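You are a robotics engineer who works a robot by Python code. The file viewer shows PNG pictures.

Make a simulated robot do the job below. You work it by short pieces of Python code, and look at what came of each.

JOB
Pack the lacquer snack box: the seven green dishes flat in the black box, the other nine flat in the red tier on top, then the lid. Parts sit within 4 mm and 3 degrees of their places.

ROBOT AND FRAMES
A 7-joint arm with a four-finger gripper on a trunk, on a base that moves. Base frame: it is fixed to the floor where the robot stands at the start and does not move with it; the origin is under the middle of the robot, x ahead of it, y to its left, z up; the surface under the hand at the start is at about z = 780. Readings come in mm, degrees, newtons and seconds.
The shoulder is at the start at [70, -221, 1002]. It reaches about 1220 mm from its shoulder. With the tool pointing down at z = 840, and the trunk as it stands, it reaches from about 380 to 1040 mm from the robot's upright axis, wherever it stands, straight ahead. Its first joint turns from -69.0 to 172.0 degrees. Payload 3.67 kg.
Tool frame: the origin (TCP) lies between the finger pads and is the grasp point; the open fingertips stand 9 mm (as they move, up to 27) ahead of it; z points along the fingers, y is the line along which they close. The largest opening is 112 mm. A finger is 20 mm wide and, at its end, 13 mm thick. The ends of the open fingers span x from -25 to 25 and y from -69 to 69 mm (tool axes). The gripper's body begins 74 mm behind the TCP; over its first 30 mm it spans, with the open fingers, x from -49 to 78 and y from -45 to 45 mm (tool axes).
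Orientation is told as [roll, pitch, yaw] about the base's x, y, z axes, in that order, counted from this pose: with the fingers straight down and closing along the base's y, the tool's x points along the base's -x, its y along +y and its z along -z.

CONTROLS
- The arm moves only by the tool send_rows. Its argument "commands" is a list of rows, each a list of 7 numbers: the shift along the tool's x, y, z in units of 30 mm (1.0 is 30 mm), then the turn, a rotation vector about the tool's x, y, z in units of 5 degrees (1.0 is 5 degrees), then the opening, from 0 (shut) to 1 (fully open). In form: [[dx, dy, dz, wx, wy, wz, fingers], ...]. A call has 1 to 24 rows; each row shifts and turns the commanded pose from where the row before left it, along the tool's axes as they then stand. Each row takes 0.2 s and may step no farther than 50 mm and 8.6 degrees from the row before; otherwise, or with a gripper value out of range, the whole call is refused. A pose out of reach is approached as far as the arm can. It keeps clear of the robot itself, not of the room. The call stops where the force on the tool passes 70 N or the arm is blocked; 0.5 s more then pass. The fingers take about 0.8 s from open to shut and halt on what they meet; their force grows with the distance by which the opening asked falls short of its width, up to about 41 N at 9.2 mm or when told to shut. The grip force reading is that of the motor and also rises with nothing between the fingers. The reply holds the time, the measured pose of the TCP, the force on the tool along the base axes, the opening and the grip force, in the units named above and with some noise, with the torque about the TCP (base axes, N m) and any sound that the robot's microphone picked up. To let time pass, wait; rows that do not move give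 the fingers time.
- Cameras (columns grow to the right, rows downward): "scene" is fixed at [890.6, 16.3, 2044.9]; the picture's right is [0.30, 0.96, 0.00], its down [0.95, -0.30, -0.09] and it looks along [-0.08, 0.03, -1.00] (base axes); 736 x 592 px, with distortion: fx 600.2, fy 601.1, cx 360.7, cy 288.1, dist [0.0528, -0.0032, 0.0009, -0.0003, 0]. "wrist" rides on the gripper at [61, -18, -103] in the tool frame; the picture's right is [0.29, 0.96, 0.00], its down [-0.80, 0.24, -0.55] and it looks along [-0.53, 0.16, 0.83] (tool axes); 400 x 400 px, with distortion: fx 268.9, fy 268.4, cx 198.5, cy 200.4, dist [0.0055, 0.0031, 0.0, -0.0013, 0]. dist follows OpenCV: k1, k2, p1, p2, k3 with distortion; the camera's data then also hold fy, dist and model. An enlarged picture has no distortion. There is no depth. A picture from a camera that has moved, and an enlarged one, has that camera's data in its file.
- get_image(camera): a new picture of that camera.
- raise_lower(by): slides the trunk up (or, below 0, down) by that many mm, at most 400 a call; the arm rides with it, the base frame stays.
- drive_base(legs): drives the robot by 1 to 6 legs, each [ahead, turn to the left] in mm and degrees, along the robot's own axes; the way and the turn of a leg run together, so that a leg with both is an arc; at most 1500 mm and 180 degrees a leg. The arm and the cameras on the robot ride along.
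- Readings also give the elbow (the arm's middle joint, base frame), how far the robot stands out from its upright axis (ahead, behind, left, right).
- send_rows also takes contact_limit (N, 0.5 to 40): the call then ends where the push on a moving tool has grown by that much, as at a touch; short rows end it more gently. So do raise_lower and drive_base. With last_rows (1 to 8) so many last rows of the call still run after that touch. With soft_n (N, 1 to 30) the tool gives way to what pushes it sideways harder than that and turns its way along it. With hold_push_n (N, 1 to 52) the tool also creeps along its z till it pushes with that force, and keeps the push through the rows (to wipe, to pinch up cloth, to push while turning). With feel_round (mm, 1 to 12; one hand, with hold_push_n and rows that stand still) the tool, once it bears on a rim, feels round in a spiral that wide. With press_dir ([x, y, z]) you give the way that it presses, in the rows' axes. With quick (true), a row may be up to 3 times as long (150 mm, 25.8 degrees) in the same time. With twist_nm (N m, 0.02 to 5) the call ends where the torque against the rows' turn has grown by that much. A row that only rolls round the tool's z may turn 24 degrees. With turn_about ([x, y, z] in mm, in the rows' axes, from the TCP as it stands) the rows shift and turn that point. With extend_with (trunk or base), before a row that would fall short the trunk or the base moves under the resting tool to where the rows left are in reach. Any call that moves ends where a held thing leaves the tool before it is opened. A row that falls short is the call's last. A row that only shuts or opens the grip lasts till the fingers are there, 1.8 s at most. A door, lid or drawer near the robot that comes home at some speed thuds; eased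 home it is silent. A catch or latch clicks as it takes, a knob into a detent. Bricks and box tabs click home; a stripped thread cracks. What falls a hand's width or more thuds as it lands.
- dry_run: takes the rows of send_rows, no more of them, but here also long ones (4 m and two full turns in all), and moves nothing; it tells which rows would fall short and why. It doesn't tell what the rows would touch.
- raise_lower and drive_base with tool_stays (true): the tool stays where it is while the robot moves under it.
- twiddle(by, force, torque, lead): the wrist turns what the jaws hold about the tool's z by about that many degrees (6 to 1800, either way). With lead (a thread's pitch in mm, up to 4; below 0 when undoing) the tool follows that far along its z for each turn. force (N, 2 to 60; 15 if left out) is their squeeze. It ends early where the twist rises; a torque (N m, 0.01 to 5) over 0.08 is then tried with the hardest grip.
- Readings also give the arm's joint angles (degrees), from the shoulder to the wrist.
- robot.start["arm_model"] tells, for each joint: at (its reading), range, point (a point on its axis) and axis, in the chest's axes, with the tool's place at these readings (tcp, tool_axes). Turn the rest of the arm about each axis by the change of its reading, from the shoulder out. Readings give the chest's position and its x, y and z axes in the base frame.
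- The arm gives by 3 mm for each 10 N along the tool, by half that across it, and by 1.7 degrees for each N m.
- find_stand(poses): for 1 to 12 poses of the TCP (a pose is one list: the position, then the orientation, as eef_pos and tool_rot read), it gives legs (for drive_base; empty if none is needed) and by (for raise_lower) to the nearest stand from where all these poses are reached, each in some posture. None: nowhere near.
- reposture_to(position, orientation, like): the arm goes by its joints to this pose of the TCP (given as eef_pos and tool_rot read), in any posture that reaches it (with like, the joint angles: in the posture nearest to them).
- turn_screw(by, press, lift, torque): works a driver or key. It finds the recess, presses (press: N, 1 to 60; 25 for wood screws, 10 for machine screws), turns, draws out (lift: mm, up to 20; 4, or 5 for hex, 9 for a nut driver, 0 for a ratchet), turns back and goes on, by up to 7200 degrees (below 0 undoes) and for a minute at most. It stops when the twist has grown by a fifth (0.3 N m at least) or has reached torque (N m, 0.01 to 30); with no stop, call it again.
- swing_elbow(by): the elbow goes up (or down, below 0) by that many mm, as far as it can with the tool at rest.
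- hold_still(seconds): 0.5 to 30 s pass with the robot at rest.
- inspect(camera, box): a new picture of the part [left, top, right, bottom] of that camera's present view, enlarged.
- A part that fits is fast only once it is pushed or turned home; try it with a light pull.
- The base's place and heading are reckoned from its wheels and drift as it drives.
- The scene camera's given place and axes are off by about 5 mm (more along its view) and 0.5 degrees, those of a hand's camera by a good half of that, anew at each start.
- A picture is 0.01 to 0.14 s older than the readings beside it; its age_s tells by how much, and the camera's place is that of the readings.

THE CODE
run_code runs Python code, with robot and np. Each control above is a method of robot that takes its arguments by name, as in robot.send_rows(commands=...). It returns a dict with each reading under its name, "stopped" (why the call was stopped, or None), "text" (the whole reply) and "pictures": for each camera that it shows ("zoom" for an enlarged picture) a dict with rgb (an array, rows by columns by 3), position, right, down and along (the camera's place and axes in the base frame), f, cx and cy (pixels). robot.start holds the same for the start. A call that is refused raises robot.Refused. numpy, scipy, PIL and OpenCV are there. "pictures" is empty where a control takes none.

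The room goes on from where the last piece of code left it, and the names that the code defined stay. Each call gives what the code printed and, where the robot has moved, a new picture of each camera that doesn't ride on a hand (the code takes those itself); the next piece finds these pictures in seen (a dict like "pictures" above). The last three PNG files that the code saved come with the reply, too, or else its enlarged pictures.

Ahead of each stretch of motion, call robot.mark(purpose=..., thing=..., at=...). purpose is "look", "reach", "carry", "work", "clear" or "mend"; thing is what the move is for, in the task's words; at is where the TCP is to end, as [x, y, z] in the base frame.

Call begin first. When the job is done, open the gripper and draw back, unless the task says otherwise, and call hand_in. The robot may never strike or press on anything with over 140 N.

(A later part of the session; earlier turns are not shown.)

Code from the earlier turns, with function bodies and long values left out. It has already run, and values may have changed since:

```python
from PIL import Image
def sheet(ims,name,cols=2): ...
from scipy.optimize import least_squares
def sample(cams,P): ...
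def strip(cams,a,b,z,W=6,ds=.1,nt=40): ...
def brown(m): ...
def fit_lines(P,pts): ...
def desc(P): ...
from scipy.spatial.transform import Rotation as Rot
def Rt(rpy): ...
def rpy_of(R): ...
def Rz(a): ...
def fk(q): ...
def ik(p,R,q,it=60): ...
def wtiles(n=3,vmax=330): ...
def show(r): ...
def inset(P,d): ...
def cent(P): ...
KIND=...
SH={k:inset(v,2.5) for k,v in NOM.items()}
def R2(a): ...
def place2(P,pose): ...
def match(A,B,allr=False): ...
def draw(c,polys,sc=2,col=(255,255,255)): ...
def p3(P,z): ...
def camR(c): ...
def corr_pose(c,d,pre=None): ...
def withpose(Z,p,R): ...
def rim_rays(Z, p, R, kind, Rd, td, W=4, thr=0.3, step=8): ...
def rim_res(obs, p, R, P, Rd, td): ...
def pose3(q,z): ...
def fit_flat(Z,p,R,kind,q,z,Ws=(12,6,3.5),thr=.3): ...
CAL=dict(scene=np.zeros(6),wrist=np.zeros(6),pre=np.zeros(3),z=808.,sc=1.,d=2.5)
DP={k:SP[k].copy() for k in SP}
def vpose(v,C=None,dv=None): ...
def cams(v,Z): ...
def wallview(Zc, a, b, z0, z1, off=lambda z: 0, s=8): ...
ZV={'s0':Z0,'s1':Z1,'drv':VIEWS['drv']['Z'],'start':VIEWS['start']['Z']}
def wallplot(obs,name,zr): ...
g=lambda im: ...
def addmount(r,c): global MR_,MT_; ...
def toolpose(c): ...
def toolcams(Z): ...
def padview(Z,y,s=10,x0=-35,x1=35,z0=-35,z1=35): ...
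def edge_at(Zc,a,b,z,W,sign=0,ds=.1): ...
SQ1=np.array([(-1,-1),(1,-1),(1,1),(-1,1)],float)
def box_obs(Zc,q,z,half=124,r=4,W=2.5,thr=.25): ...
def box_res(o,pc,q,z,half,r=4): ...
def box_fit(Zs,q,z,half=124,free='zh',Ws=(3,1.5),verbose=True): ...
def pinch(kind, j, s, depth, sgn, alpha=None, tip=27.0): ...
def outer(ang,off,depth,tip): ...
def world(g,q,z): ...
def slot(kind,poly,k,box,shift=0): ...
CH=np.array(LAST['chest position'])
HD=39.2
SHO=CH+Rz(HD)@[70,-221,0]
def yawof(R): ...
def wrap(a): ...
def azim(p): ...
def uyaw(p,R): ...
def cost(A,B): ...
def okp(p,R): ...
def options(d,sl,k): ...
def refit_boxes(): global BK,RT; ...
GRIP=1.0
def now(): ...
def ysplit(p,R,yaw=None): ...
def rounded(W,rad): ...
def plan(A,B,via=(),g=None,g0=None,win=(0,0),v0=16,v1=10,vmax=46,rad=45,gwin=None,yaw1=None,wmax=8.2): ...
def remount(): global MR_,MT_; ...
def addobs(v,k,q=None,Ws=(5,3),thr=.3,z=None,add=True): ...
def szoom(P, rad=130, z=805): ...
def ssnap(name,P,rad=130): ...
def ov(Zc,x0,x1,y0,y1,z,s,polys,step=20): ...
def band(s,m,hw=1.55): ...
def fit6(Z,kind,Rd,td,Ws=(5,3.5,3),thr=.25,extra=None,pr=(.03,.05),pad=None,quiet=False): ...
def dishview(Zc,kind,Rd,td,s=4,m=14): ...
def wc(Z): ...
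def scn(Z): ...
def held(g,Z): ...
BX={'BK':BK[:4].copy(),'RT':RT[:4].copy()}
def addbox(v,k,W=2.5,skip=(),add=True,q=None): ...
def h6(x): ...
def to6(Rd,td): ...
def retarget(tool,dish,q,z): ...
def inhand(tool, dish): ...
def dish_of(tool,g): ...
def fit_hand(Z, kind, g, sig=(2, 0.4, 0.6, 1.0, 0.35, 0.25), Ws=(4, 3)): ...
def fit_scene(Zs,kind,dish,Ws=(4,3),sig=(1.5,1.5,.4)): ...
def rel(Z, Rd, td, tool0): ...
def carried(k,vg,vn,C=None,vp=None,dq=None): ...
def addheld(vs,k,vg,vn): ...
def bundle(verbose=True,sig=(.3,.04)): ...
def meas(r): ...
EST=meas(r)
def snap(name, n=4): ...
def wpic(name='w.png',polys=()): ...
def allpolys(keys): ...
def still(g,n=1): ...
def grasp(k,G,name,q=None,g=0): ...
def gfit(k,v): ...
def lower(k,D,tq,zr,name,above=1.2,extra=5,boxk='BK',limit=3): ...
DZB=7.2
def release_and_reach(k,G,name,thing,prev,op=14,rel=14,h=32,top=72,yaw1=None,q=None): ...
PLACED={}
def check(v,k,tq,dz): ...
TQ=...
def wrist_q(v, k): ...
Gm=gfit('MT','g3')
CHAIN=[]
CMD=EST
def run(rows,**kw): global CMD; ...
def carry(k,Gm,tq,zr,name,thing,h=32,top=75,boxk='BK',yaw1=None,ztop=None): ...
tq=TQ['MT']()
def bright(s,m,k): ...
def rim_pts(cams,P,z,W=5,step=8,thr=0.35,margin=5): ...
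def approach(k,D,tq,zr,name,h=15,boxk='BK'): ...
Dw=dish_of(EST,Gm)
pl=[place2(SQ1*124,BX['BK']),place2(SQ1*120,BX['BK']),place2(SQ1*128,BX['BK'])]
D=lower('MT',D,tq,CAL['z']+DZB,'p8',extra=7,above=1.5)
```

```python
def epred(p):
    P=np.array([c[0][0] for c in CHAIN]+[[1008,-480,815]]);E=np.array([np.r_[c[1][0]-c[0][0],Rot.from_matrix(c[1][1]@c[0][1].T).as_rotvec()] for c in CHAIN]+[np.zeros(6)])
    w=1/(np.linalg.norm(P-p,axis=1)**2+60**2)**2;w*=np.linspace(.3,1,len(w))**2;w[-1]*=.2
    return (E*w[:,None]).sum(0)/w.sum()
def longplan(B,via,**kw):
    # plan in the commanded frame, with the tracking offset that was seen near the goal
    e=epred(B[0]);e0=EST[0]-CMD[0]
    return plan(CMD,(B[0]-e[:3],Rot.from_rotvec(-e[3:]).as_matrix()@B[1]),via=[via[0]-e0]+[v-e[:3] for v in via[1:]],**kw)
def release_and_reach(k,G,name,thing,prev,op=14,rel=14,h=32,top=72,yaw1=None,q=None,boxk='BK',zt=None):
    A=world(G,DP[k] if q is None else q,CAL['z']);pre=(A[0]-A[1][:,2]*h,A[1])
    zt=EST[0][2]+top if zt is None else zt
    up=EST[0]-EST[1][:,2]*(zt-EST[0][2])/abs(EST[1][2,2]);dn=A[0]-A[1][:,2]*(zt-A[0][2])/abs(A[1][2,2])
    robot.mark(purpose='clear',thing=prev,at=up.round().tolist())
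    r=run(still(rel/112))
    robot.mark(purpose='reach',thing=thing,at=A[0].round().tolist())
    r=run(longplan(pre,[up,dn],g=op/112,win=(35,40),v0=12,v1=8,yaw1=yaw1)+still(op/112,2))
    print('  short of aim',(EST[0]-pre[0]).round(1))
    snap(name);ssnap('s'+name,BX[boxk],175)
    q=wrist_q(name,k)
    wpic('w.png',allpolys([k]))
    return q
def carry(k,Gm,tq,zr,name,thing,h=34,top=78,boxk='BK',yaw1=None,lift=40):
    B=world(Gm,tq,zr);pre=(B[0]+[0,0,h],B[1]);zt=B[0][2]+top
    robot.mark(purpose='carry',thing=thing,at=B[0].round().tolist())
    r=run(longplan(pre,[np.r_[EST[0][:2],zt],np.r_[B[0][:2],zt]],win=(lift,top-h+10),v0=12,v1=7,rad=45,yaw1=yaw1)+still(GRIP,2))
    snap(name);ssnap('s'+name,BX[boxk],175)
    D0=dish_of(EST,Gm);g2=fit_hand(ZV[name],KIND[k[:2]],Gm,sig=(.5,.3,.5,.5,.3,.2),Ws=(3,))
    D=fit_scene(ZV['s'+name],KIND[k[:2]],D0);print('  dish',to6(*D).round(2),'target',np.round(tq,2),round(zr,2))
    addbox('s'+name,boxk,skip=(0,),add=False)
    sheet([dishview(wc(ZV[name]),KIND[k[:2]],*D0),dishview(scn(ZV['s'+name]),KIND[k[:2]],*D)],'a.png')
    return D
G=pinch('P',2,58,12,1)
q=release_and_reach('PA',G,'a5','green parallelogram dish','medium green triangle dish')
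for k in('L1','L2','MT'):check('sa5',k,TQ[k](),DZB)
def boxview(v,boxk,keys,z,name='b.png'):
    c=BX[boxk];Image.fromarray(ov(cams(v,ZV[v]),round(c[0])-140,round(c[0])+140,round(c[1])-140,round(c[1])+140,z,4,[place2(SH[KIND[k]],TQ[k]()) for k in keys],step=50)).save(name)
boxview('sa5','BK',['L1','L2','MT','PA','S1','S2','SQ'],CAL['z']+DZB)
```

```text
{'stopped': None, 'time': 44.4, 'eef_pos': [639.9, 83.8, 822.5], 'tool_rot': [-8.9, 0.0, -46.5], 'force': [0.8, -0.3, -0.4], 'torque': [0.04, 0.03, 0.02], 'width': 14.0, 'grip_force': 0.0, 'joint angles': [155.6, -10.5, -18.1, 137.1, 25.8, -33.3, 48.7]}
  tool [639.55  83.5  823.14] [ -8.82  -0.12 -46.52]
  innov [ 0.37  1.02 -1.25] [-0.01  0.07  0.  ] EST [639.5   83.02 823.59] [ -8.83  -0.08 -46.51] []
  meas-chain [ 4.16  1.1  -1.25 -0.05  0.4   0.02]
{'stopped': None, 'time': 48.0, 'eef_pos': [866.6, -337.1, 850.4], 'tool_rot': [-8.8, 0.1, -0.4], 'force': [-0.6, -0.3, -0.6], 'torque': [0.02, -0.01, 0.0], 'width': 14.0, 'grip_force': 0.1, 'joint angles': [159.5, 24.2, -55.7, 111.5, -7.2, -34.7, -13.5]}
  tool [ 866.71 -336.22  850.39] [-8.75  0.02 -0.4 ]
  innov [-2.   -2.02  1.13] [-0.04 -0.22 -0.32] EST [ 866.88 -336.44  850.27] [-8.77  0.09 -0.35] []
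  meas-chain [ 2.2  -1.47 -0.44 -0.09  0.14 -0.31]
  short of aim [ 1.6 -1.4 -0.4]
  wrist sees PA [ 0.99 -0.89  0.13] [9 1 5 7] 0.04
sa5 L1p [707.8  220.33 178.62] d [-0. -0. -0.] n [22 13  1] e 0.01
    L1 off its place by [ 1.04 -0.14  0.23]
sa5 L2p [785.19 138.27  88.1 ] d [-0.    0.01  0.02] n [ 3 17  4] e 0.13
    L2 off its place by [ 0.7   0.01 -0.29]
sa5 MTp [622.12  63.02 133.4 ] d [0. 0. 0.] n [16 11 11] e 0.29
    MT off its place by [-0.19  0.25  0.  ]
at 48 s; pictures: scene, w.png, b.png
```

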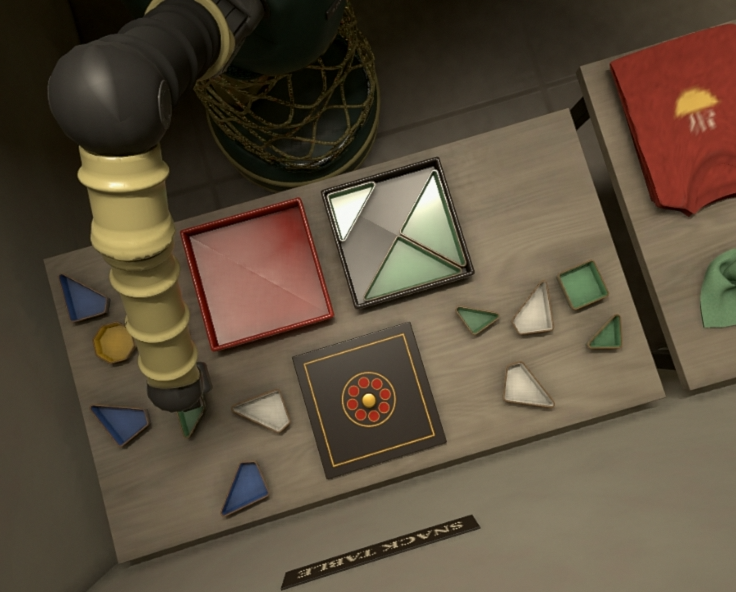

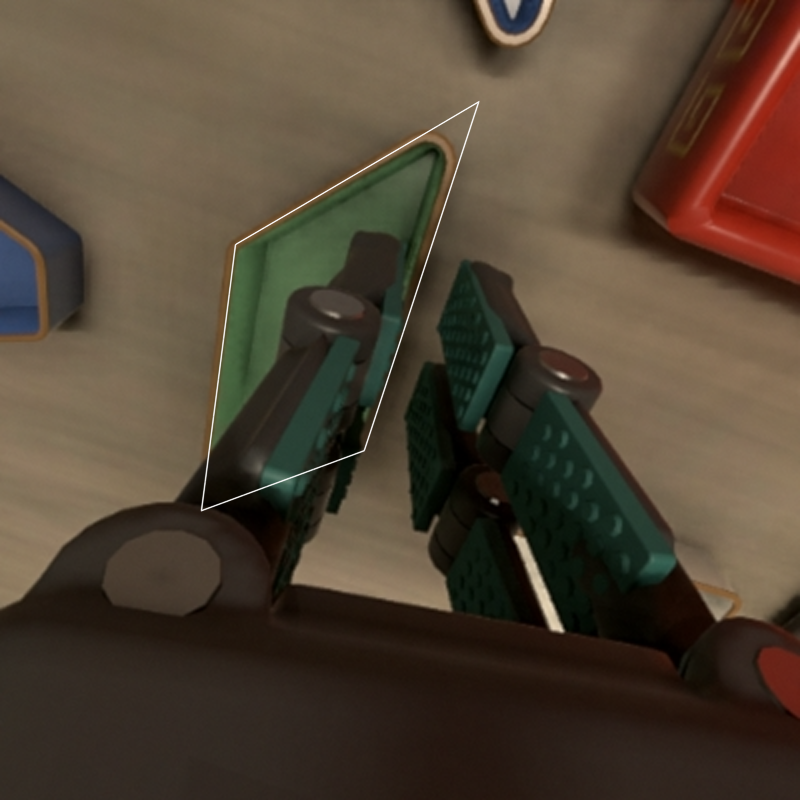

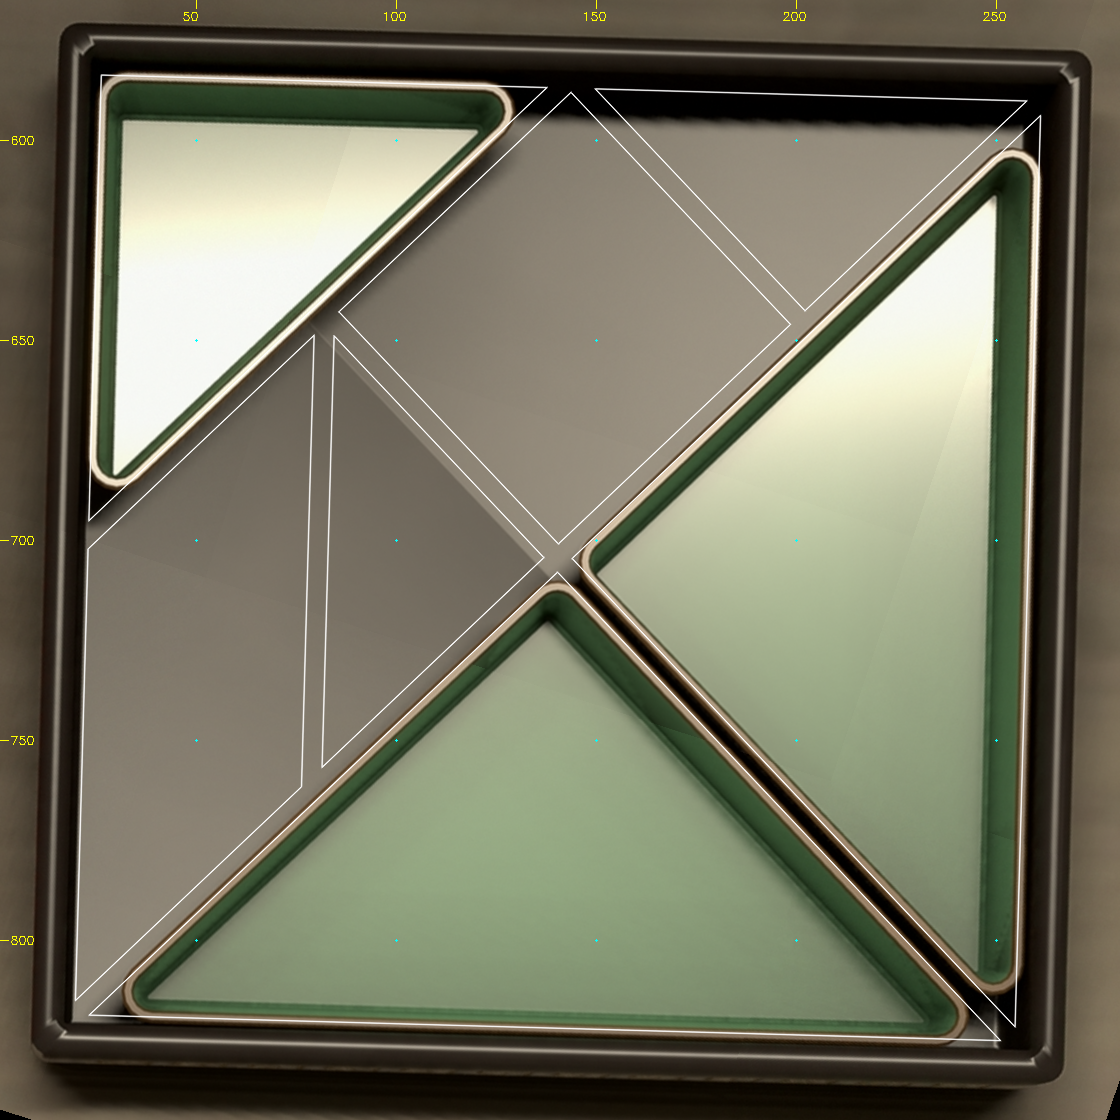

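```python
addobs('a5','PA');addobs('a5','B3')
def pick(k,G,name,q,g=0):
    r=grasp(k,G,name,q,g);Gm=gfit(k,name)
    ssnap('s'+name,DP[k],100);addobs('s'+name,k+'g',thr=.2)
    return r,Gm
r,Gm=pick('PA',G,'g4',q)
assert 2<r['width']<5
tq=TQ['PA']()
D=carry('PA',Gm,tq,CAL['z']+DZB,'p9','green parallelogram dish')
```

```text
a5 PA [ 895.3  -370.57    0.06] d [ 1.   -0.88  0.15] n [9 1 5 7] e 0.05
a5 B3 [ 895.11 -508.76  -68.33] d [0. 0. 0.] n [0 1 2] e 9
{'stopped': None, 'time': 49.6, 'eef_pos': [866.5, -340.0, 818.1], 'tool_rot': [-8.6, 0.0, 0.1], 'force': [0.9, 0.0, 0.3], 'torque': [0.06, -0.04, -0.01], 'width': 2.9, 'grip_force': 37.7, 'joint angles': [157.6, 26.7, -55.0, 111.7, -7.5, -31.6, -13.7]}
  tool [ 866.7  -341.04  818.09] [-8.68  0.02  0.04]
  innov [ 0.36  0.32 -0.93] [0.06 0.01 0.03] EST [ 866.44 -340.66  818.51] [-8.67  0.    0.06] []
  meas-chain [ 2.66 -0.97 -1.49 -0.02  0.18 -0.23]
g4 PAg [ 895.52 -370.54    0.15] d [0. 0. 0.] n [9 0 3 7] e 0.03
   moved by [ 1.21 -0.84  0.24]
   grip vs plan [-0.04  0.26  0.49] [-0.03  0.02  0.09]
sg4 PAg [ 894.63 -368.91    0.04] d [-0.89  1.63 -0.11] n [6 6 1] e 0.05
{'stopped': None, 'time': 53.1, 'eef_pos': [704.0, 80.5, 859.3], 'tool_rot': [-8.6, -0.1, -1.9], 'force': [0.0, -0.4, -1.4], 'torque': [0.05, 0.03, 0.01], 'width': 2.9, 'grip_force': 38.1, 'joint angles': [156.5, -10.6, -20.7, 131.5, 17.2, -34.2, 10.3]}
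  tool [703.07  80.49 859.38] [-8.62 -0.16 -1.84]
  innov [-0.79  1.   -0.24] [0.06 0.05 0.09] EST [703.65  80.35 859.38] [-8.62 -0.14 -1.89] []
  meas-chain [ 3.64  0.62 -1.18  0.01  0.23 -0.16]
  in hand [-0.05  0.12 -0.21  0.13  0.1   0.14] [(0, 12, -0.01), (2, 6, 0.79), (3, 10, -0.0)]
  scene shift [-0.71  2.   -0.32] [(0, 15, -0.0), (1, 6, 0.21), (3, 7, 0.08)]
  dish [731.02  51.52 845.12   0.04  -0.15  -2.11] target [731.99  49.7   -1.6 ] 811.4
sp9 BK [(1, 15, [-1.01, -0.81, -0.72]), (2, 15, [0.03, 0.03, 0.05]), (3, 7, [0.11, 0.12, 0.12])]
at 53 s; pictures: scene, a.png
```

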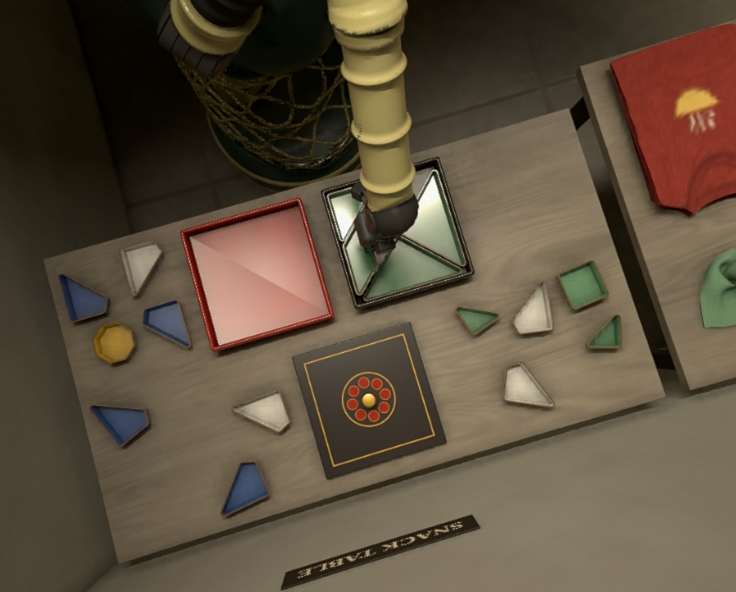

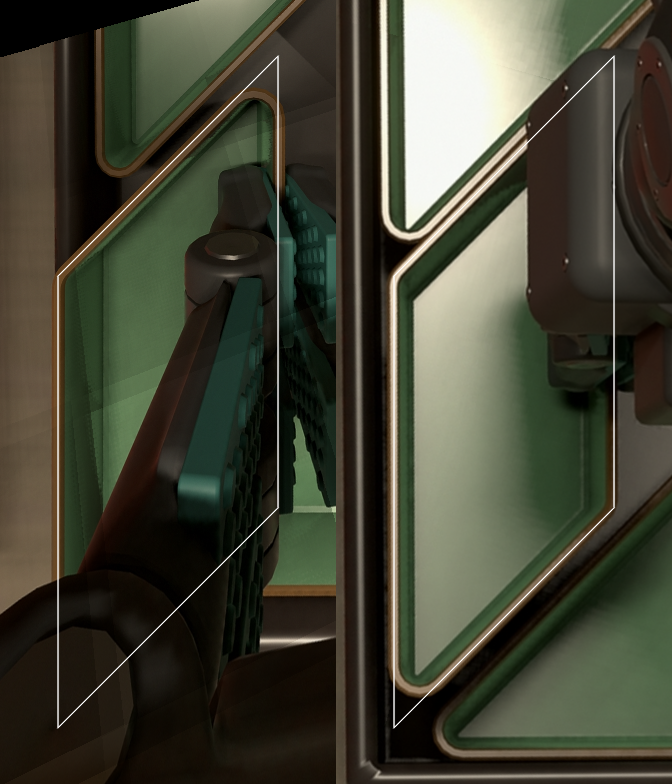

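```python
addheld('sp9','PAg','g4','p9');addheld('sp7','MTg','g3','p7')
addbox('p9','BK',W=3,add=False)
bundle()
tq=TQ['PA']()
D=fit_scene(ZV['sp9'],'P',carried('PAg','g4','p9'));print(to6(*D).round(2),tq)
```

```text
scene shift [-0.71  2.   -0.32] [(0, 15, -0.0), (1, 6, 0.21), (3, 7, 0.08)]
  scene shift [-0.02  2.25  0.02] [(0, 4, 0.47), (1, 9, 0.04), (2, 15, 0.02)]
p9 BK [(0, 11, [-0.14, 0.09, 1.18])]
{'scene': [-16.14, 4.42, 1.2, -0.14, 0.12, 0.8], 'wrist': [-2.06, -1.05, -2.3, 0.23, -0.14, 0.2], 'pre': [-0.87, 2.24, -1.03], 'z': 805.41} cam in tool [  61.69  -20.9  -104.44] {'BK': [704.26, 140.12, -1.61, 820.89], 'RT': [696.86, -155.55, -1.96, 823.31]}
sd [0.85 1.32 0.76 0.06 0.04 0.03 0.25 0.47 0.65 0.05 0.05 0.05 0.83 1.16 0.08 0.77] [0.24 0.26 0.06 0.8 ]
{'drv': [-0.21, -0.67, 0.12, -0.03, -0.08, 0.02], 'start': [-0.02, 0.05, -0.15, 0.01, 0.05, -0.01], 'a1': [0.5, -0.73, 0.61, -0.01, -0.04, 0.01], 'a2': [-0.34, 0.16, -0.1, -0.01, 0.0, 0.02], 'g1': [-0.3, -0.26, 0.09, 0.03, 0.02, 0.02], 'p1': [-0.37, -0.16, -0.16, 0.01, 0.01, 0.0], 'p2': [0.08, -0.34, 0.59, 0.0, -0.01, -0.04], 'a3': [0.43, -0.41, -0.02, -0.01, 0.0, -0.03], 'g2': [-0.11, -0.03, -0.3, 0.01, 0.01, 0.06], 'p4': [0.53, -0.46, -0.15, -0.02, -0.01, 0.01], 'p5': [0.25, -0.57, -0.02, -0.02, -0.01, -0.08], 'a4': [-0.26, 0.64, 0.32, 0.01, 0.03, 0.01], 'g3': [0.59, 0.46, -0.35, 0.0, -0.01, -0.01], 'p6': [0.27, 0.38, -0.12, 0.01, -0.01, 0.0], 'p7': [-0.24, 0.85, 0.04, 0.02, 0.0, 0.0], 'a5': [-0.67, 0.01, 0.1, -0.0, 0.02, -0.02], 'g4': [-0.14, 0.41, -0.37, 0.02, 0.01, 0.01], 'p9': [0.02, 0.75, -0.11, 0.02, -0.0, 0.0]}
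[('drv', 'L1', 0.07), ('drv', 'L2', 0.09), ('drv', 'SQ', 0.08), ('drv', 'W3', 0.1), ('drv', 'S1', 0.08), ('start', 'W1', 0.07), ('start', 'B2', 0.09), ('start', 'PA', 0.16), ('start', 'W2', 0.03), ('a1', 'L1b', 0.08), ('s2', 'L1b', 0.04), ('a1', 'L2', 0.03), ('s3', 'L1c', 0.16), ('a2', 'L1c', 0.08), ('g1', 'L1d', 0.13), ('g1', 'L1d', 0.05), ('g1', 'L1d', 0.08), ('sg1', 'L1d', 0.1), ('a3', 'L2', 0.03), ('a3', 'SQ', 0.79), ('g2', 'L2g', 0.08), ('sg2', 'L2g', 0.07), ('a4', 'MT', 0.06), ('a4', 'B4', 0.06), ('a4', 'B3', 1.51), ('g3', 'MTg', 0.05), ('sg3', 'MTg', 0.07), ('a5', 'PA', 0.16), ('g4', 'PAg', 0.12), ('sg4', 'PAg', 0.06), ('s0', 'BK', 0.07), ('drv', 'BK', 0.09), ('s1', 'RT', 0.15), ('start', 'RT', 1.6), ('sp1', 'BK', 0.16), ('p1', 'BK', 0.6), ('p2', 'BK', 0.09), ('sp1', 'L1d', 0.09), ('sp2', 'L1d', 0.53), ('sp4', 'L2g', 0.14), ('sp5', 'L2g', 0.12), ('sp6', 'MTg', 0.06), ('sp9', 'PAg', 0.14), ('sp7', 'MTg', 0.06)]
  scene shift [-0.12  0.08 -0.15] [(0, 15, 0.0), (1, 6, 0.13), (3, 7, 0.08)]
[730.71  51.09 846.61   0.04  -0.16  -2.17] [731.72442905  49.31275808  -1.60699051]
at 53 s; pictures: none, as the robot has not moved
```

```python
D=lower('PA',D,tq+[.3,0,0],CAL['z']+DZB,'p10',extra=6,above=1.5)
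```

```text
{'stopped': "stopped in row 9: the force on the tool changed by as much as was asked; the commanded pose now lies on the row's line, as far along as the tool got", 'time': 55.7, 'eef_pos': [705.1, 79.3, 826.2], 'tool_rot': [-8.6, 0.0, -1.3], 'force': [-0.3, 0.0, -0.9], 'torque': [0.05, 0.08, -0.01], 'width': 2.9, 'grip_force': 37.7, 'joint angles': [153.3, -8.8, -20.0, 132.0, 17.6, -29.8, 9.8]}
  tool [705.15  79.49 826.66] [-8.59 -0.04 -1.33]
  innov [0.42 1.08 4.3 ] [ 0.08 -0.04  0.01] EST [704.94  78.92 826.43] [-8.63 -0.   -1.32] []
  meas-chain [ 4.02  1.54  0.    0.07  0.17 -0.17]
  rows 11 of them slow 6
  scene shift [-0.28 -0.75 -0.05] [(0, 15, 0.0), (1, 6, 0.2), (3, 7, 0.07)]
  dish [731.99  49.17 813.6    0.04  -0.02  -1.66] target [732.02  49.31  -1.61] 812.61
sp10 BK [(1, 15, [-0.94, -0.76, -0.69]), (2, 15, [-0.01, -0.0, 0.01]), (3, 7, [0.11, 0.12, 0.12])]
at 56 s; pictures: scene, a.png
```

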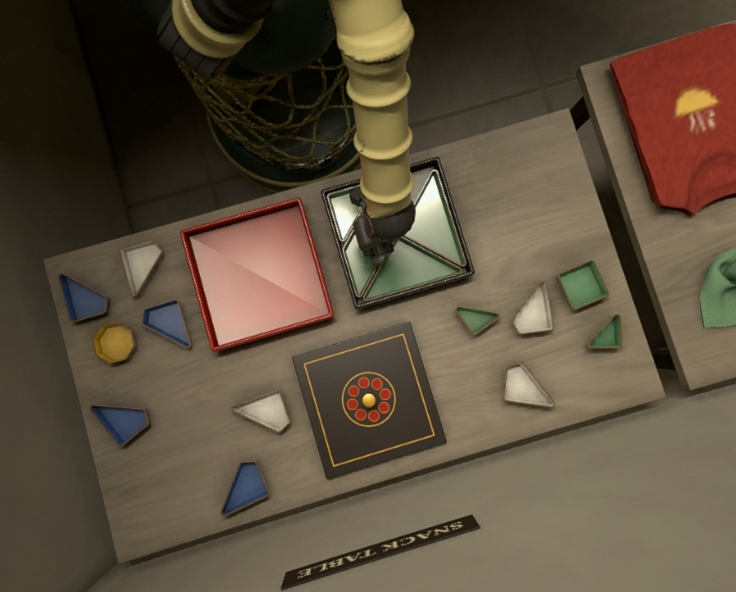

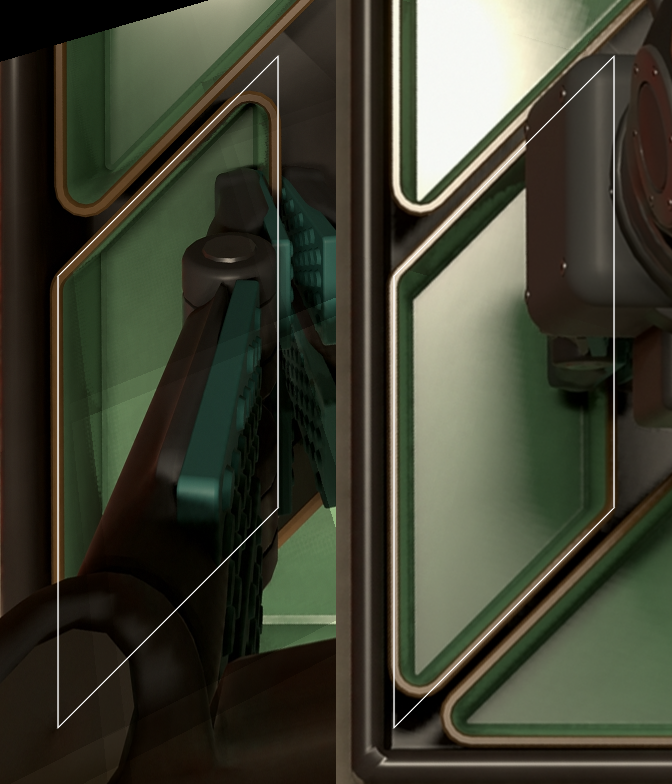

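```python
def shifty(G,inner):  # shift the grip toward the dish's outside, so the inner finger runs nearer to the wall
    n=G[1][:,1]*np.sign(G[1][:,1][:2]@G[0][:2]);return G[0]+n*inner,G[1]
G=shifty(pinch('S',2,30.5,10,1),.8)
q=release_and_reach('S1',G,'a6','small green triangle dish','green parallelogram dish',op=10,h=22)
for k in('L1','L2','MT','PA'):check('sa6',k,TQ[k](),DZB)
A=world(G,q,CAL['z']);print((A[1].T@(EST[0]-A[0])).round(2))
```

```text
{'stopped': None, 'time': 56.3, 'eef_pos': [704.6, 78.6, 825.1], 'tool_rot': [-8.5, 0.0, -1.3], 'force': [-0.2, 0.0, 0.3], 'torque': [0.04, -0.01, -0.01], 'width': 13.9, 'grip_force': 0.0, 'joint angles': [153.3, -8.8, -19.9, 132.1, 17.7, -29.8, 9.8]}
  tool [705.9   79.53 827.39] [-8.5  -0.06 -1.36]
  innov [ 0.31  0.14 -0.19] [ 0.13 -0.03 -0.01] EST [705.08  78.99 826.35] [-8.57 -0.02 -1.32] []
  meas-chain [ 4.15  1.21 -0.19  0.17  0.16 -0.18]
{'stopped': None, 'time': 59.7, 'eef_pos': [952.2, 253.2, 842.8], 'tool_rot': [-8.6, -0.1, -73.0], 'force': [0.2, -0.7, 0.5], 'torque': [-0.01, -0.01, 0.04], 'width': 10.1, 'grip_force': 0.0, 'joint angles': [128.9, -8.6, -30.5, 84.0, 32.7, -64.7, 77.8]}
  tool [953.11 255.49 843.24] [ -8.66  -0.02 -73.06]
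  innov [ 0.04  0.33 -0.73] [-0.07 -0.05 -0.01] EST [952.65 254.3  843.13] [ -8.64  -0.05 -73.03] []
  meas-chain [ 4.62  0.66 -1.29  0.03  0.13 -0.19]
  short of aim [ 0.7 -0.4 -0.7]
  wrist sees S1 [-0.47  0.94  0.23] [3 4 1] 0.02
sa6 L1p [707.67 219.87 178.61] d [-0.14 -0.46 -0.01] n [17 11  4] e 0.05
    L1 off its place by [ 1.16 -0.22  0.22]
sa6 L2p [785.03 137.97  88.1 ] d [-0.16 -0.3  -0.  ] n [ 3  3 15] e 0.06
    L2 off its place by [ 0.8   0.09 -0.29]
sa6 MTp [621.65  62.73 133.49] d [-0.47 -0.29  0.09] n [12  6 11] e 0.2
    MT off its place by [-0.4   0.34  0.1 ]
sa6 PAp [731.56  48.83  -1.23] d [0. 0. 0.] n [11  7 11  7] e 0.25
    PA off its place by [-0.17 -0.49  0.38]
[ -1.76   0.83 -21.41]
at 60 s; pictures: scene, w.png
```

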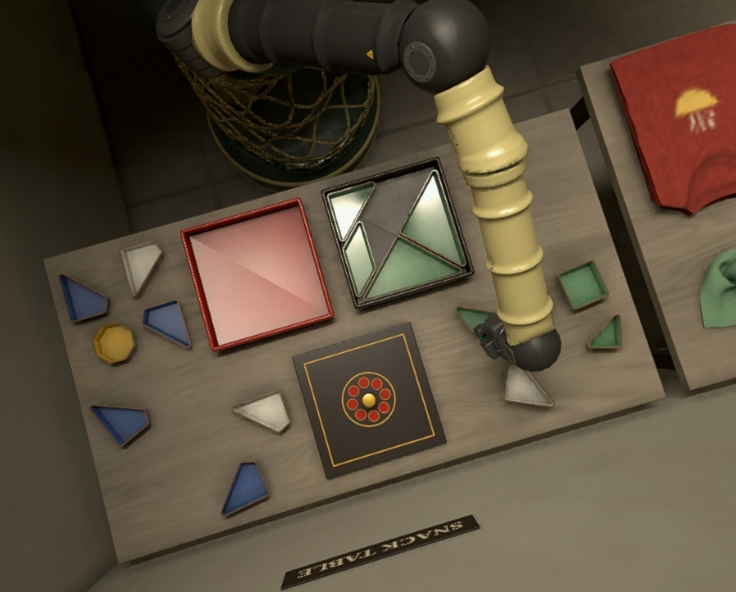

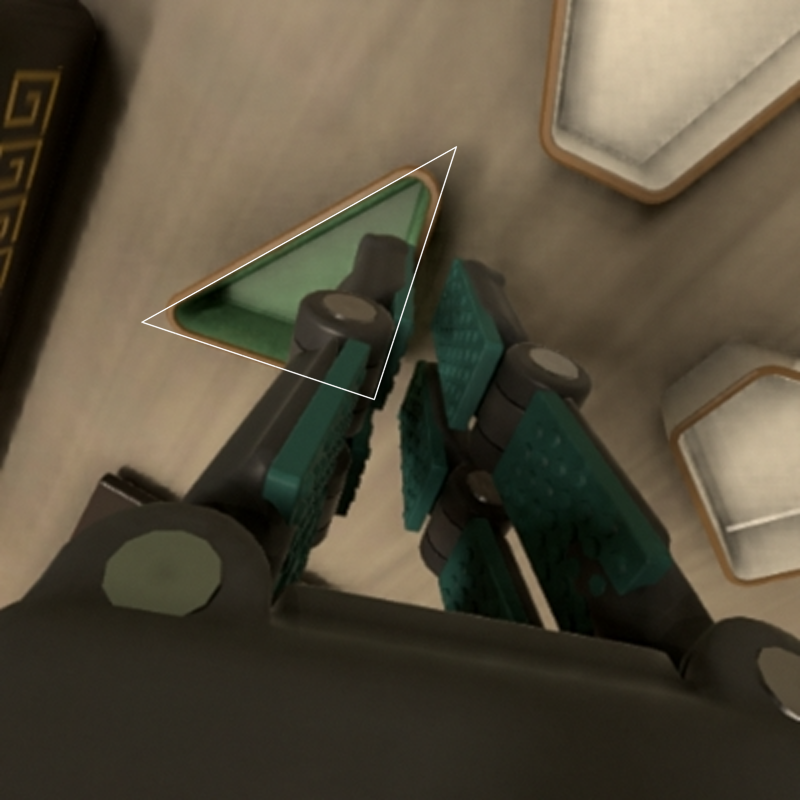

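```python
addobs('a6','S1');addobs('a6','W3');addobs('a6','W4')
def ease_in(k,G,q,name):
    A=world(G,q,CAL['z'])
    r=run(plan(EST,A,via=[A[0]-A[1][:,2]*14],win=(0,12),v0=7,v1=4,vmax=8,rad=4),contact_limit=3)
    snap(name);q2=wrist_q(name,k);A=world(G,q2,CAL['z']);print('  off in tool axes',(A[1].T@(EST[0]-A[0])).round(2))
    wpic('w.png',[p3(place2(SH[KIND[k]],q2),CAL['z'])]);return r
r=ease_in('S1',G,q,'a7')
```

```text
a6 S1 [ 921.8   241.61 -117.77] d [-0.48  0.92  0.22] n [3 4 1] e 0.02
a6 W3 [947.28 360.4   78.71] d [-0.54  1.05 -0.38] n [2 2 3] e 0.08
a6 W4 [1085.95  289.13  -25.43] d [-0.07  1.15  0.23] n [0 2 7] e 0.02
{'stopped': None, 'time': 60.9, 'eef_pos': [947.9, 254.5, 821.1], 'tool_rot': [-8.6, -0.1, -72.6], 'force': [0.3, 0.0, 0.4], 'torque': [-0.04, -0.01, 0.03], 'width': 10.1, 'grip_force': 0.1, 'joint angles': [128.0, -8.6, -29.8, 84.9, 33.1, -62.8, 77.2]}
  tool [948.44 255.12 821.89] [ -8.57  -0.07 -72.62]
  innov [-0.08  0.03 -0.6 ] [-0.05 -0.14  0.15] EST [948.2  254.79 821.77] [ -8.64  -0.05 -72.68] []
  meas-chain [ 4.49  0.68 -1.77 -0.01 -0.   -0.03]
  wrist sees S1 [-0.59  0.86  0.02] [9 3 1] 0.04
  off in tool axes [0.19 0.14 0.31]
at 61 s; pictures: scene, w.png
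```

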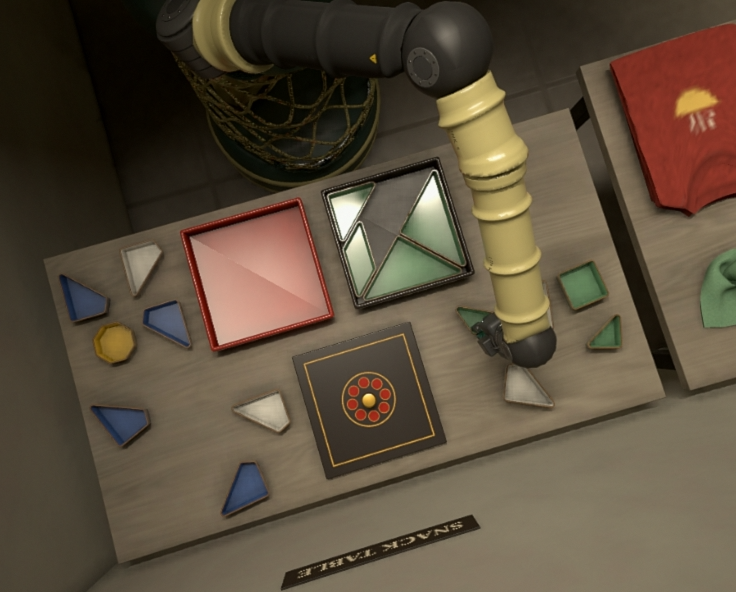

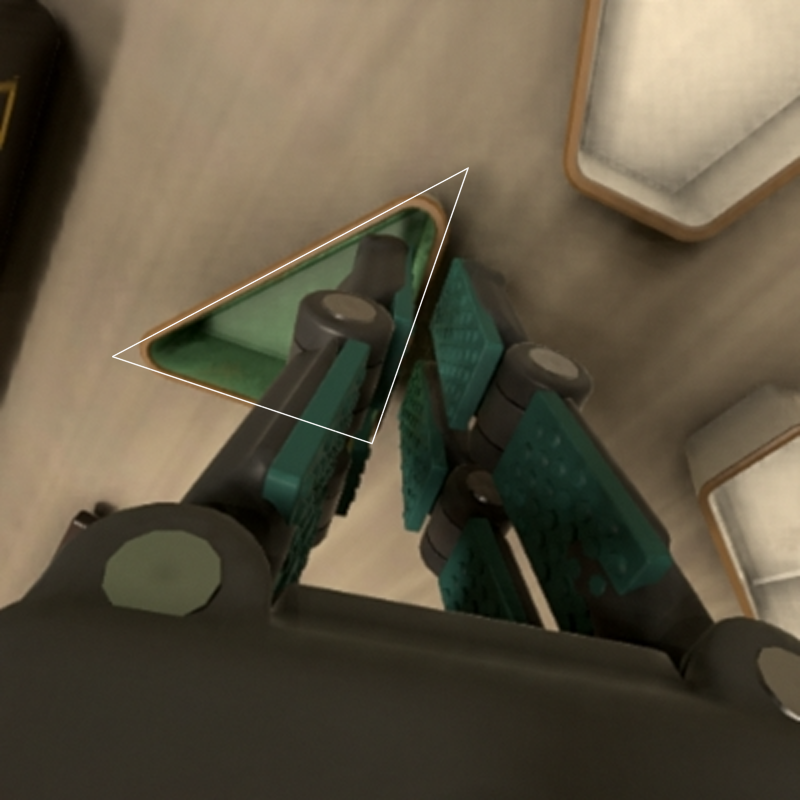

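```python
def locate(k,Gm,v,vs,neigh,dz,Ws=(3.5,2.5),sigt=(1,1,.8,.1,.1,.15),sigh=(.5,.3,.6,.4,.3,.15),pic=True):
    Z=ZV[v];kind=KIND[k[:2]];tool=toolpose(Z[0]);p0,R0=corr_pose(Z[0],CAL['wrist']);Rd0,td0=dish_of(tool,Gm);c=tool[0]+tool[1][:,2]*18
    ps,Rs=vpose(vs);x=np.zeros(12)
    def un(x):
        T=Rot.from_rotvec(np.radians(x[3:6])).as_matrix();H=Rot.from_rotvec(tool[1]@np.radians(x[9:])).as_matrix()
        tf=lambda p:c+T@(p-c)+x[:3]
        return (tf(p0),T@R0),(T@H@Rd0,tf(c+H@(td0-c)+tool[1]@x[6:9]))
    NP={n:pose3(PLACED[n],CAL['z']+dz) for n in neigh}
    for W in Ws:
        cam,D=un(x)
        oh=rim_rays(Z,*cam,kind,*D,W=2.5,thr=.25,step=5);os_=rim_rays(ZV[vs],ps,Rs,kind,*D,W=W,thr=.2,step=6)
        on={n:rim_rays(Z,*cam,KIND[n],*NP[n],W=W,thr=.25,step=8) for n in neigh};on={n:o for n,o in on.items() if len(o)}
        def parts(x):
            cam,D=un(x)
            return [rim_res(oh,*cam,SH[kind],*D),rim_res(os_,ps,Rs,SH[kind],*D)]+[rim_res(o,*cam,SH[KIND[n]],*NP[n])*.6 for n,o in on.items()]
        def f(x):
            r=np.concatenate(parts(x))/(.2*W/2.5);return np.r_[np.sign(r)*np.sqrt(2*np.log1p(r*r/2))*.6,x[:6]/sigt,x[6:]/sigh]
        x=least_squares(f,x).x
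    cam,D=un(x);rs=parts(x)
    print('  tool corr',x[:6].round(2),'hand',x[6:].round(2))
    for nm,o,r in zip(['held','scene']+list(on),[oh,os_]+list(on.values()),rs):
        print('    ',nm,[(j,int((o[:,0]==j).sum()),round(float(np.median(r[o[:,0]==j])),2)) for j in range(8) if (o[:,0]==j).any()],end='')
    print('\n  dish',to6(*D).round(2))
    if pic: sheet([dishview(withpose(Z,*cam),kind,*D,s=5),dishview(scn(ZV[vs]),kind,*D,s=5)],'a.png')
    return D
r=run(still(0,2));snap('g5');Gm=gfit('S1','g5');ssnap('sg5',DP['S1'],90);addobs('sg5','S1g',thr=.2)
assert 2<r['width']<5
tq=TQ['S1']()
D=carry('S1',Gm,tq,CAL['z']+DZB,'p11','small green triangle dish',h=30)
D=locate('S1',Gm,'p11','sp11',['L1','L2','MT','PA'],DZB);print(tq)
```

```text
{'stopped': None, 'time': 61.7, 'eef_pos': [947.4, 254.7, 820.7], 'tool_rot': [-8.6, 0.0, -72.6], 'force': [-0.1, 0.3, 0.2], 'torque': [0.04, -0.02, -0.05], 'width': 3.1, 'grip_force': 37.4, 'joint angles': [128.0, -8.6, -29.8, 85.0, 33.1, -62.7, 77.1]}
  tool [948.9  255.19 821.42] [ -8.53  -0.09 -72.65]
  innov [-0.06  0.15 -0.71] [ 0.02 -0.07  0.05] EST [948.18 254.86 821.45] [ -8.6   -0.05 -72.65] []
  meas-chain [ 4.47  0.81 -2.21  0.04 -0.01 -0.05]
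g5 S1g [ 923.07  241.25 -117.44] d [0. 0. 0.] n [9 4 2] e 0.05
   moved by [0.8  0.57 0.55]
   grip vs plan [ 0.68 -1.    0.8 ] [-0.1  -0.01  0.22]
sg5 S1g [ 923.18  240.9  -117.49] d [ 0.11 -0.36 -0.05] n [7 6] e 0.06
{'stopped': None, 'time': 66.2, 'eef_pos': [681.2, 116.7, 858.8], 'tool_rot': [-8.8, -0.3, 42.9], 'force': [-0.3, -0.8, -0.7], 'torque': [0.02, 0.01, 0.02], 'width': 3.1, 'grip_force': 37.6, 'joint angles': [161.9, -2.9, -9.2, 135.0, -6.8, -25.6, -5.4]}
  tool [681.23 116.27 857.29] [-8.77 -0.18 42.79]
  innov [ 0.86 -0.45  0.55] [ 0.03 -0.07 -0.39] EST [681.11 116.54 857.98] [-8.78 -0.23 42.89] []
  meas-chain [ 5.2   0.63 -1.18  0.05 -0.04 -0.46]
  in hand [ 0.06  0.09 -0.03  0.06 -0.01 -0.01] [(0, 13, 0.01), (1, 3, 0.0), (2, 2, 0.67)]
  scene shift [-0.81 -0.51 -0.04] [(0, 5, 0.03), (1, 4, -0.01)]
  dish [703.48  99.24 842.04  -0.01  -0.26  -1.94] target [703.14 100.13  -1.61] 812.61
sp11 BK [(1, 15, [-0.94, -0.77, -0.69]), (2, 15, [-0.01, 0.01, 0.02]), (3, 10, [0.11, 0.12, 0.55])]
  tool corr [-0.21 -0.67  0.75 -0.05  0.   -0.14] hand [ 0.18  0.18 -0.16  0.04 -0.03 -0.02]
     held [(0, 14, -0.05), (1, 2, 0.0), (2, 2, 0.74)]     scene [(0, 5, 0.14), (1, 5, 0.06)]     L1 [(0, 1, -0.13), (1, 8, -0.03), (2, 9, 0.48)]     L2 [(0, 2, -0.25), (1, 6, 0.1), (2, 6, -0.07)]     MT [(0, 7, 0.03)]     PA [(0, 7, 0.23), (1, 5, -0.04), (2, 8, 0.1), (3, 7, 0.11)]
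  dish [703.77  99.07 842.96  -0.07  -0.3   -2.02]
[703.13840793 100.13440107  -1.60699051]
at 66 s; pictures: scene, a.png
```

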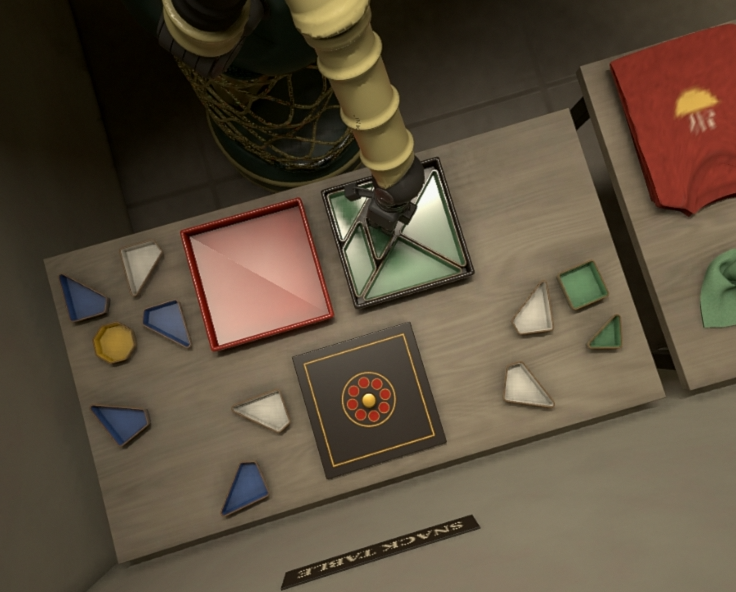

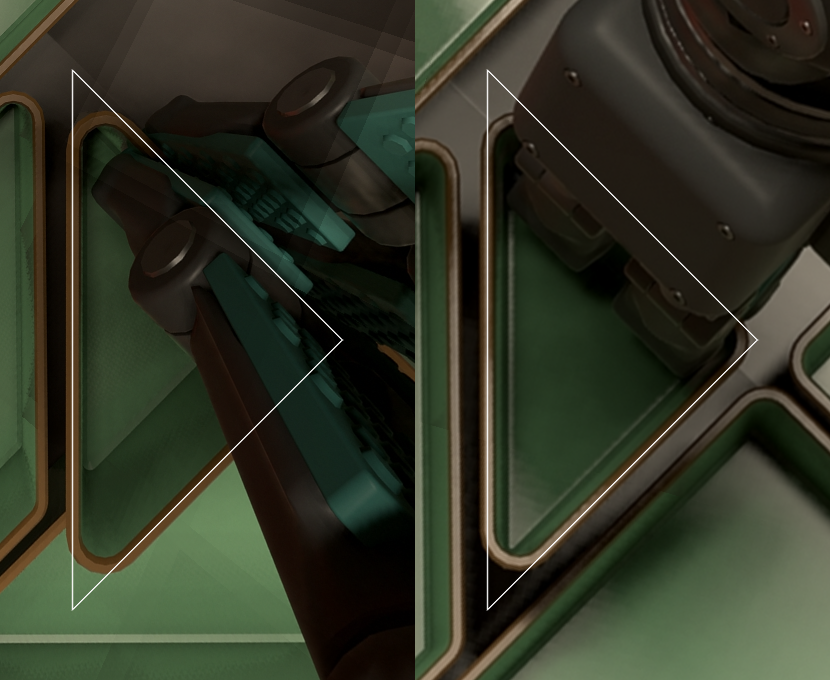

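```python
D=lower('S1',D,tq+[.5,-.4,0],CAL['z']+DZB,'p12',extra=6,above=1.5)
```

```text
{'stopped': "stopped in row 6: the force on the tool changed by as much as was asked; the commanded pose now lies on the row's line, as far along as the tool got", 'time': 68.4, 'eef_pos': [679.8, 118.0, 828.9], 'tool_rot': [-8.8, 0.0, 43.4], 'force': [0.1, -0.1, 1.1], 'torque': [-0.04, 0.03, 0.02], 'width': 3.1, 'grip_force': 37.5, 'joint angles': [158.3, -3.0, -9.0, 135.6, -6.8, -21.5, -5.1]}
  tool [680.24 117.09 830.63] [-8.83 -0.12 43.42]
  innov [-0.92  0.52  5.29] [-0.21 -0.2   0.11] EST [680.42 117.32 829.77] [-8.69 -0.06 43.36] []
  meas-chain [ 4.2   1.23  0.   -0.16 -0.23 -0.31]
  rows 10 of them slow 6
  scene shift [-0.53  0.82  0.01] [(0, 4, -0.0), (1, 4, 0.02)]
  dish [702.64 100.84 814.68  -0.12  -0.11  -1.54] target [703.64  99.73  -1.61] 812.61
sp12 BK [(1, 15, [-0.94, -0.77, -0.7]), (2, 15, [-0.0, 0.0, 0.01]), (3, 8, [0.11, 0.12, 0.12])]
at 68 s; pictures: scene, a.png
```

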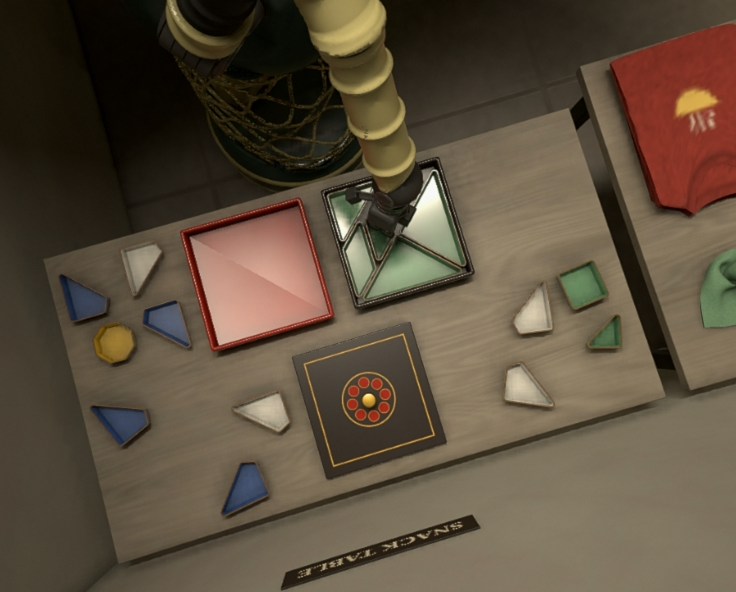

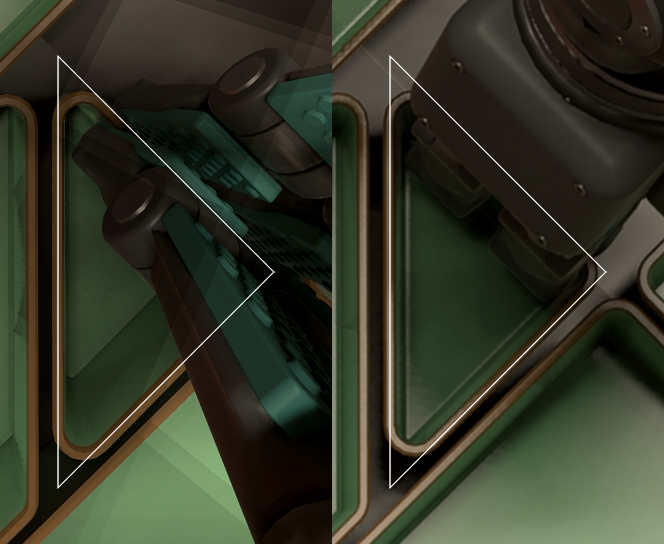

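```python
def nudge(k,D,tq,name,boxk='BK',dz=0):
    g=inhand(EST,D);d=np.r_[tq[:2]-D[1][:2],dz]
    r=run([[*(EST[1].T@d/30),0,0,0,GRIP]]+still(GRIP))
    snap(name);ssnap('s'+name,BX[boxk],175)
    D=fit_scene(ZV['s'+name],KIND[k[:2]],dish_of(EST,g));print('  dish',to6(*D).round(2),'target',np.round(tq,2));return D
D=nudge('S1',D,tq+[.5,-.4,0],'p13')
D=locate('S1',Gm,'p13','sp13',['L1','L2','MT','PA'],DZB)
```

```text
{'stopped': None, 'time': 69.0, 'eef_pos': [681.1, 115.7, 829.4], 'tool_rot': [-8.2, 0.1, 43.3], 'force': [-0.2, 0.3, 0.0], 'torque': [0.01, 0.03, -0.05], 'width': 3.1, 'grip_force': 37.6, 'joint angles': [158.3, -2.3, -9.2, 135.4, -7.0, -22.0, -5.5]}
  tool [681.77 115.78 828.8 ] [-8.33  0.12 43.34]
  innov [ 0.01 -0.47 -0.67] [ 0.19  0.41 -0.04] EST [681.43 116.   829.47] [-8.5   0.02 43.34] []
  meas-chain [ 4.61  0.53 -0.66  0.12  0.27 -0.4 ]
  scene shift [ 0.24 -0.54  0.1 ] [(0, 2, -0.01), (1, 4, -0.02)]
  dish [703.83  99.   814.29  -0.03   0.08  -1.45] target [703.64  99.73  -1.61]
  tool corr [-0.72 -0.46 -0.59  0.02  0.03 -0.12] hand [-0.01  0.06 -0.19  0.08 -0.04 -0.02]
     held [(0, 12, -0.03), (1, 6, -0.02), (2, 1, -0.12)]     scene [(0, 2, 0.16), (1, 4, 0.04)]     L1 [(1, 5, -0.06), (2, 7, 0.51)]     L2 [(1, 4, 0.14), (2, 9, 0.05)]     MT [(0, 8, 0.04)]     PA [(0, 2, 0.24), (1, 2, -0.25), (2, 9, 0.05), (3, 7, 0.12)]
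  dish [703.82  98.99 812.97   0.01   0.07  -1.54]
at 69 s; pictures: scene, a.png
```

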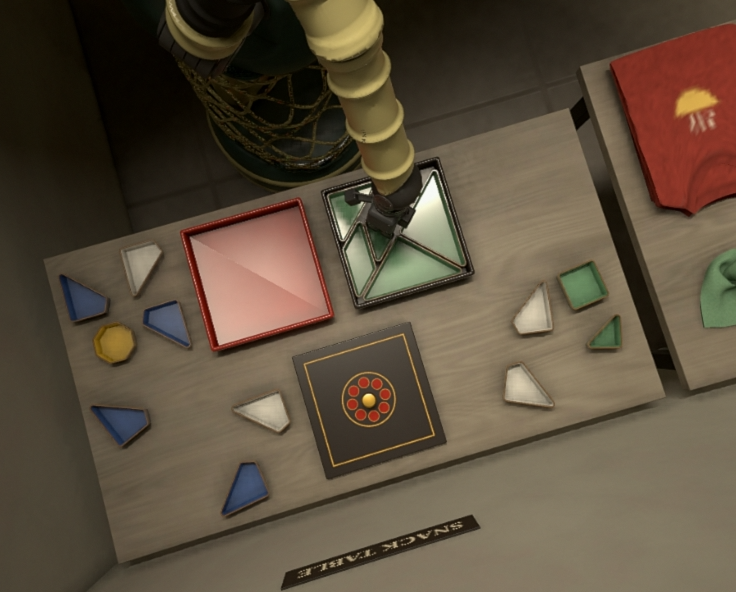

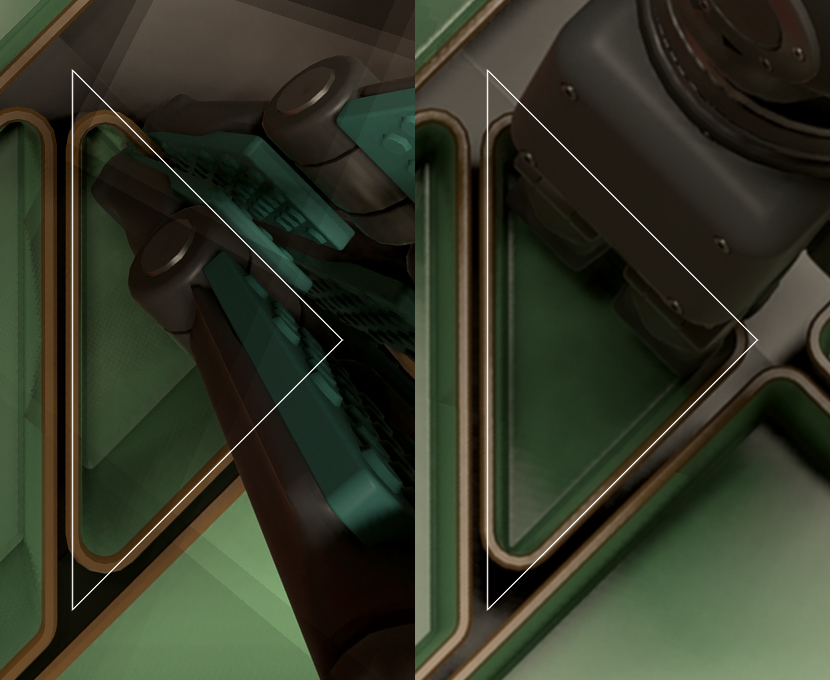

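```python
G=shifty(pinch('S',1,-30.5,10,-1),.8)
A=world(G,DP['S2'],CAL['z']);print(A[0],np.linalg.norm((A[0]-222*A[1][:,2]-SHO)[:2]))
print(robot.find_stand(poses=[[*A[0],*rpy_of(A[1])],[*(A[0]-A[1][:,2]*72),*rpy_of(A[1])]])['text'])
for hh in(0,75):
    p=A[0]-A[1][:,2]*hh;q_,e=ik(Rz(HD).T@(p-CH),Rz(HD).T@A[1],np.array([120,0,0,50,0,-60,-20.]));print(q_.round(),e)
```

```text
[1063.69913705  470.5812573   822.09356229] 987.2991185540527
legs: [[225.0, 0.0]]
by: 0.0
[106.   6.   6.  28.  -1. -83. -38.] 2.1472111534050893e-06
[104.   6.   6.  15.  -0. -94. -38.] 4.5972271769315454e-07
at 69 s; pictures: scene
```

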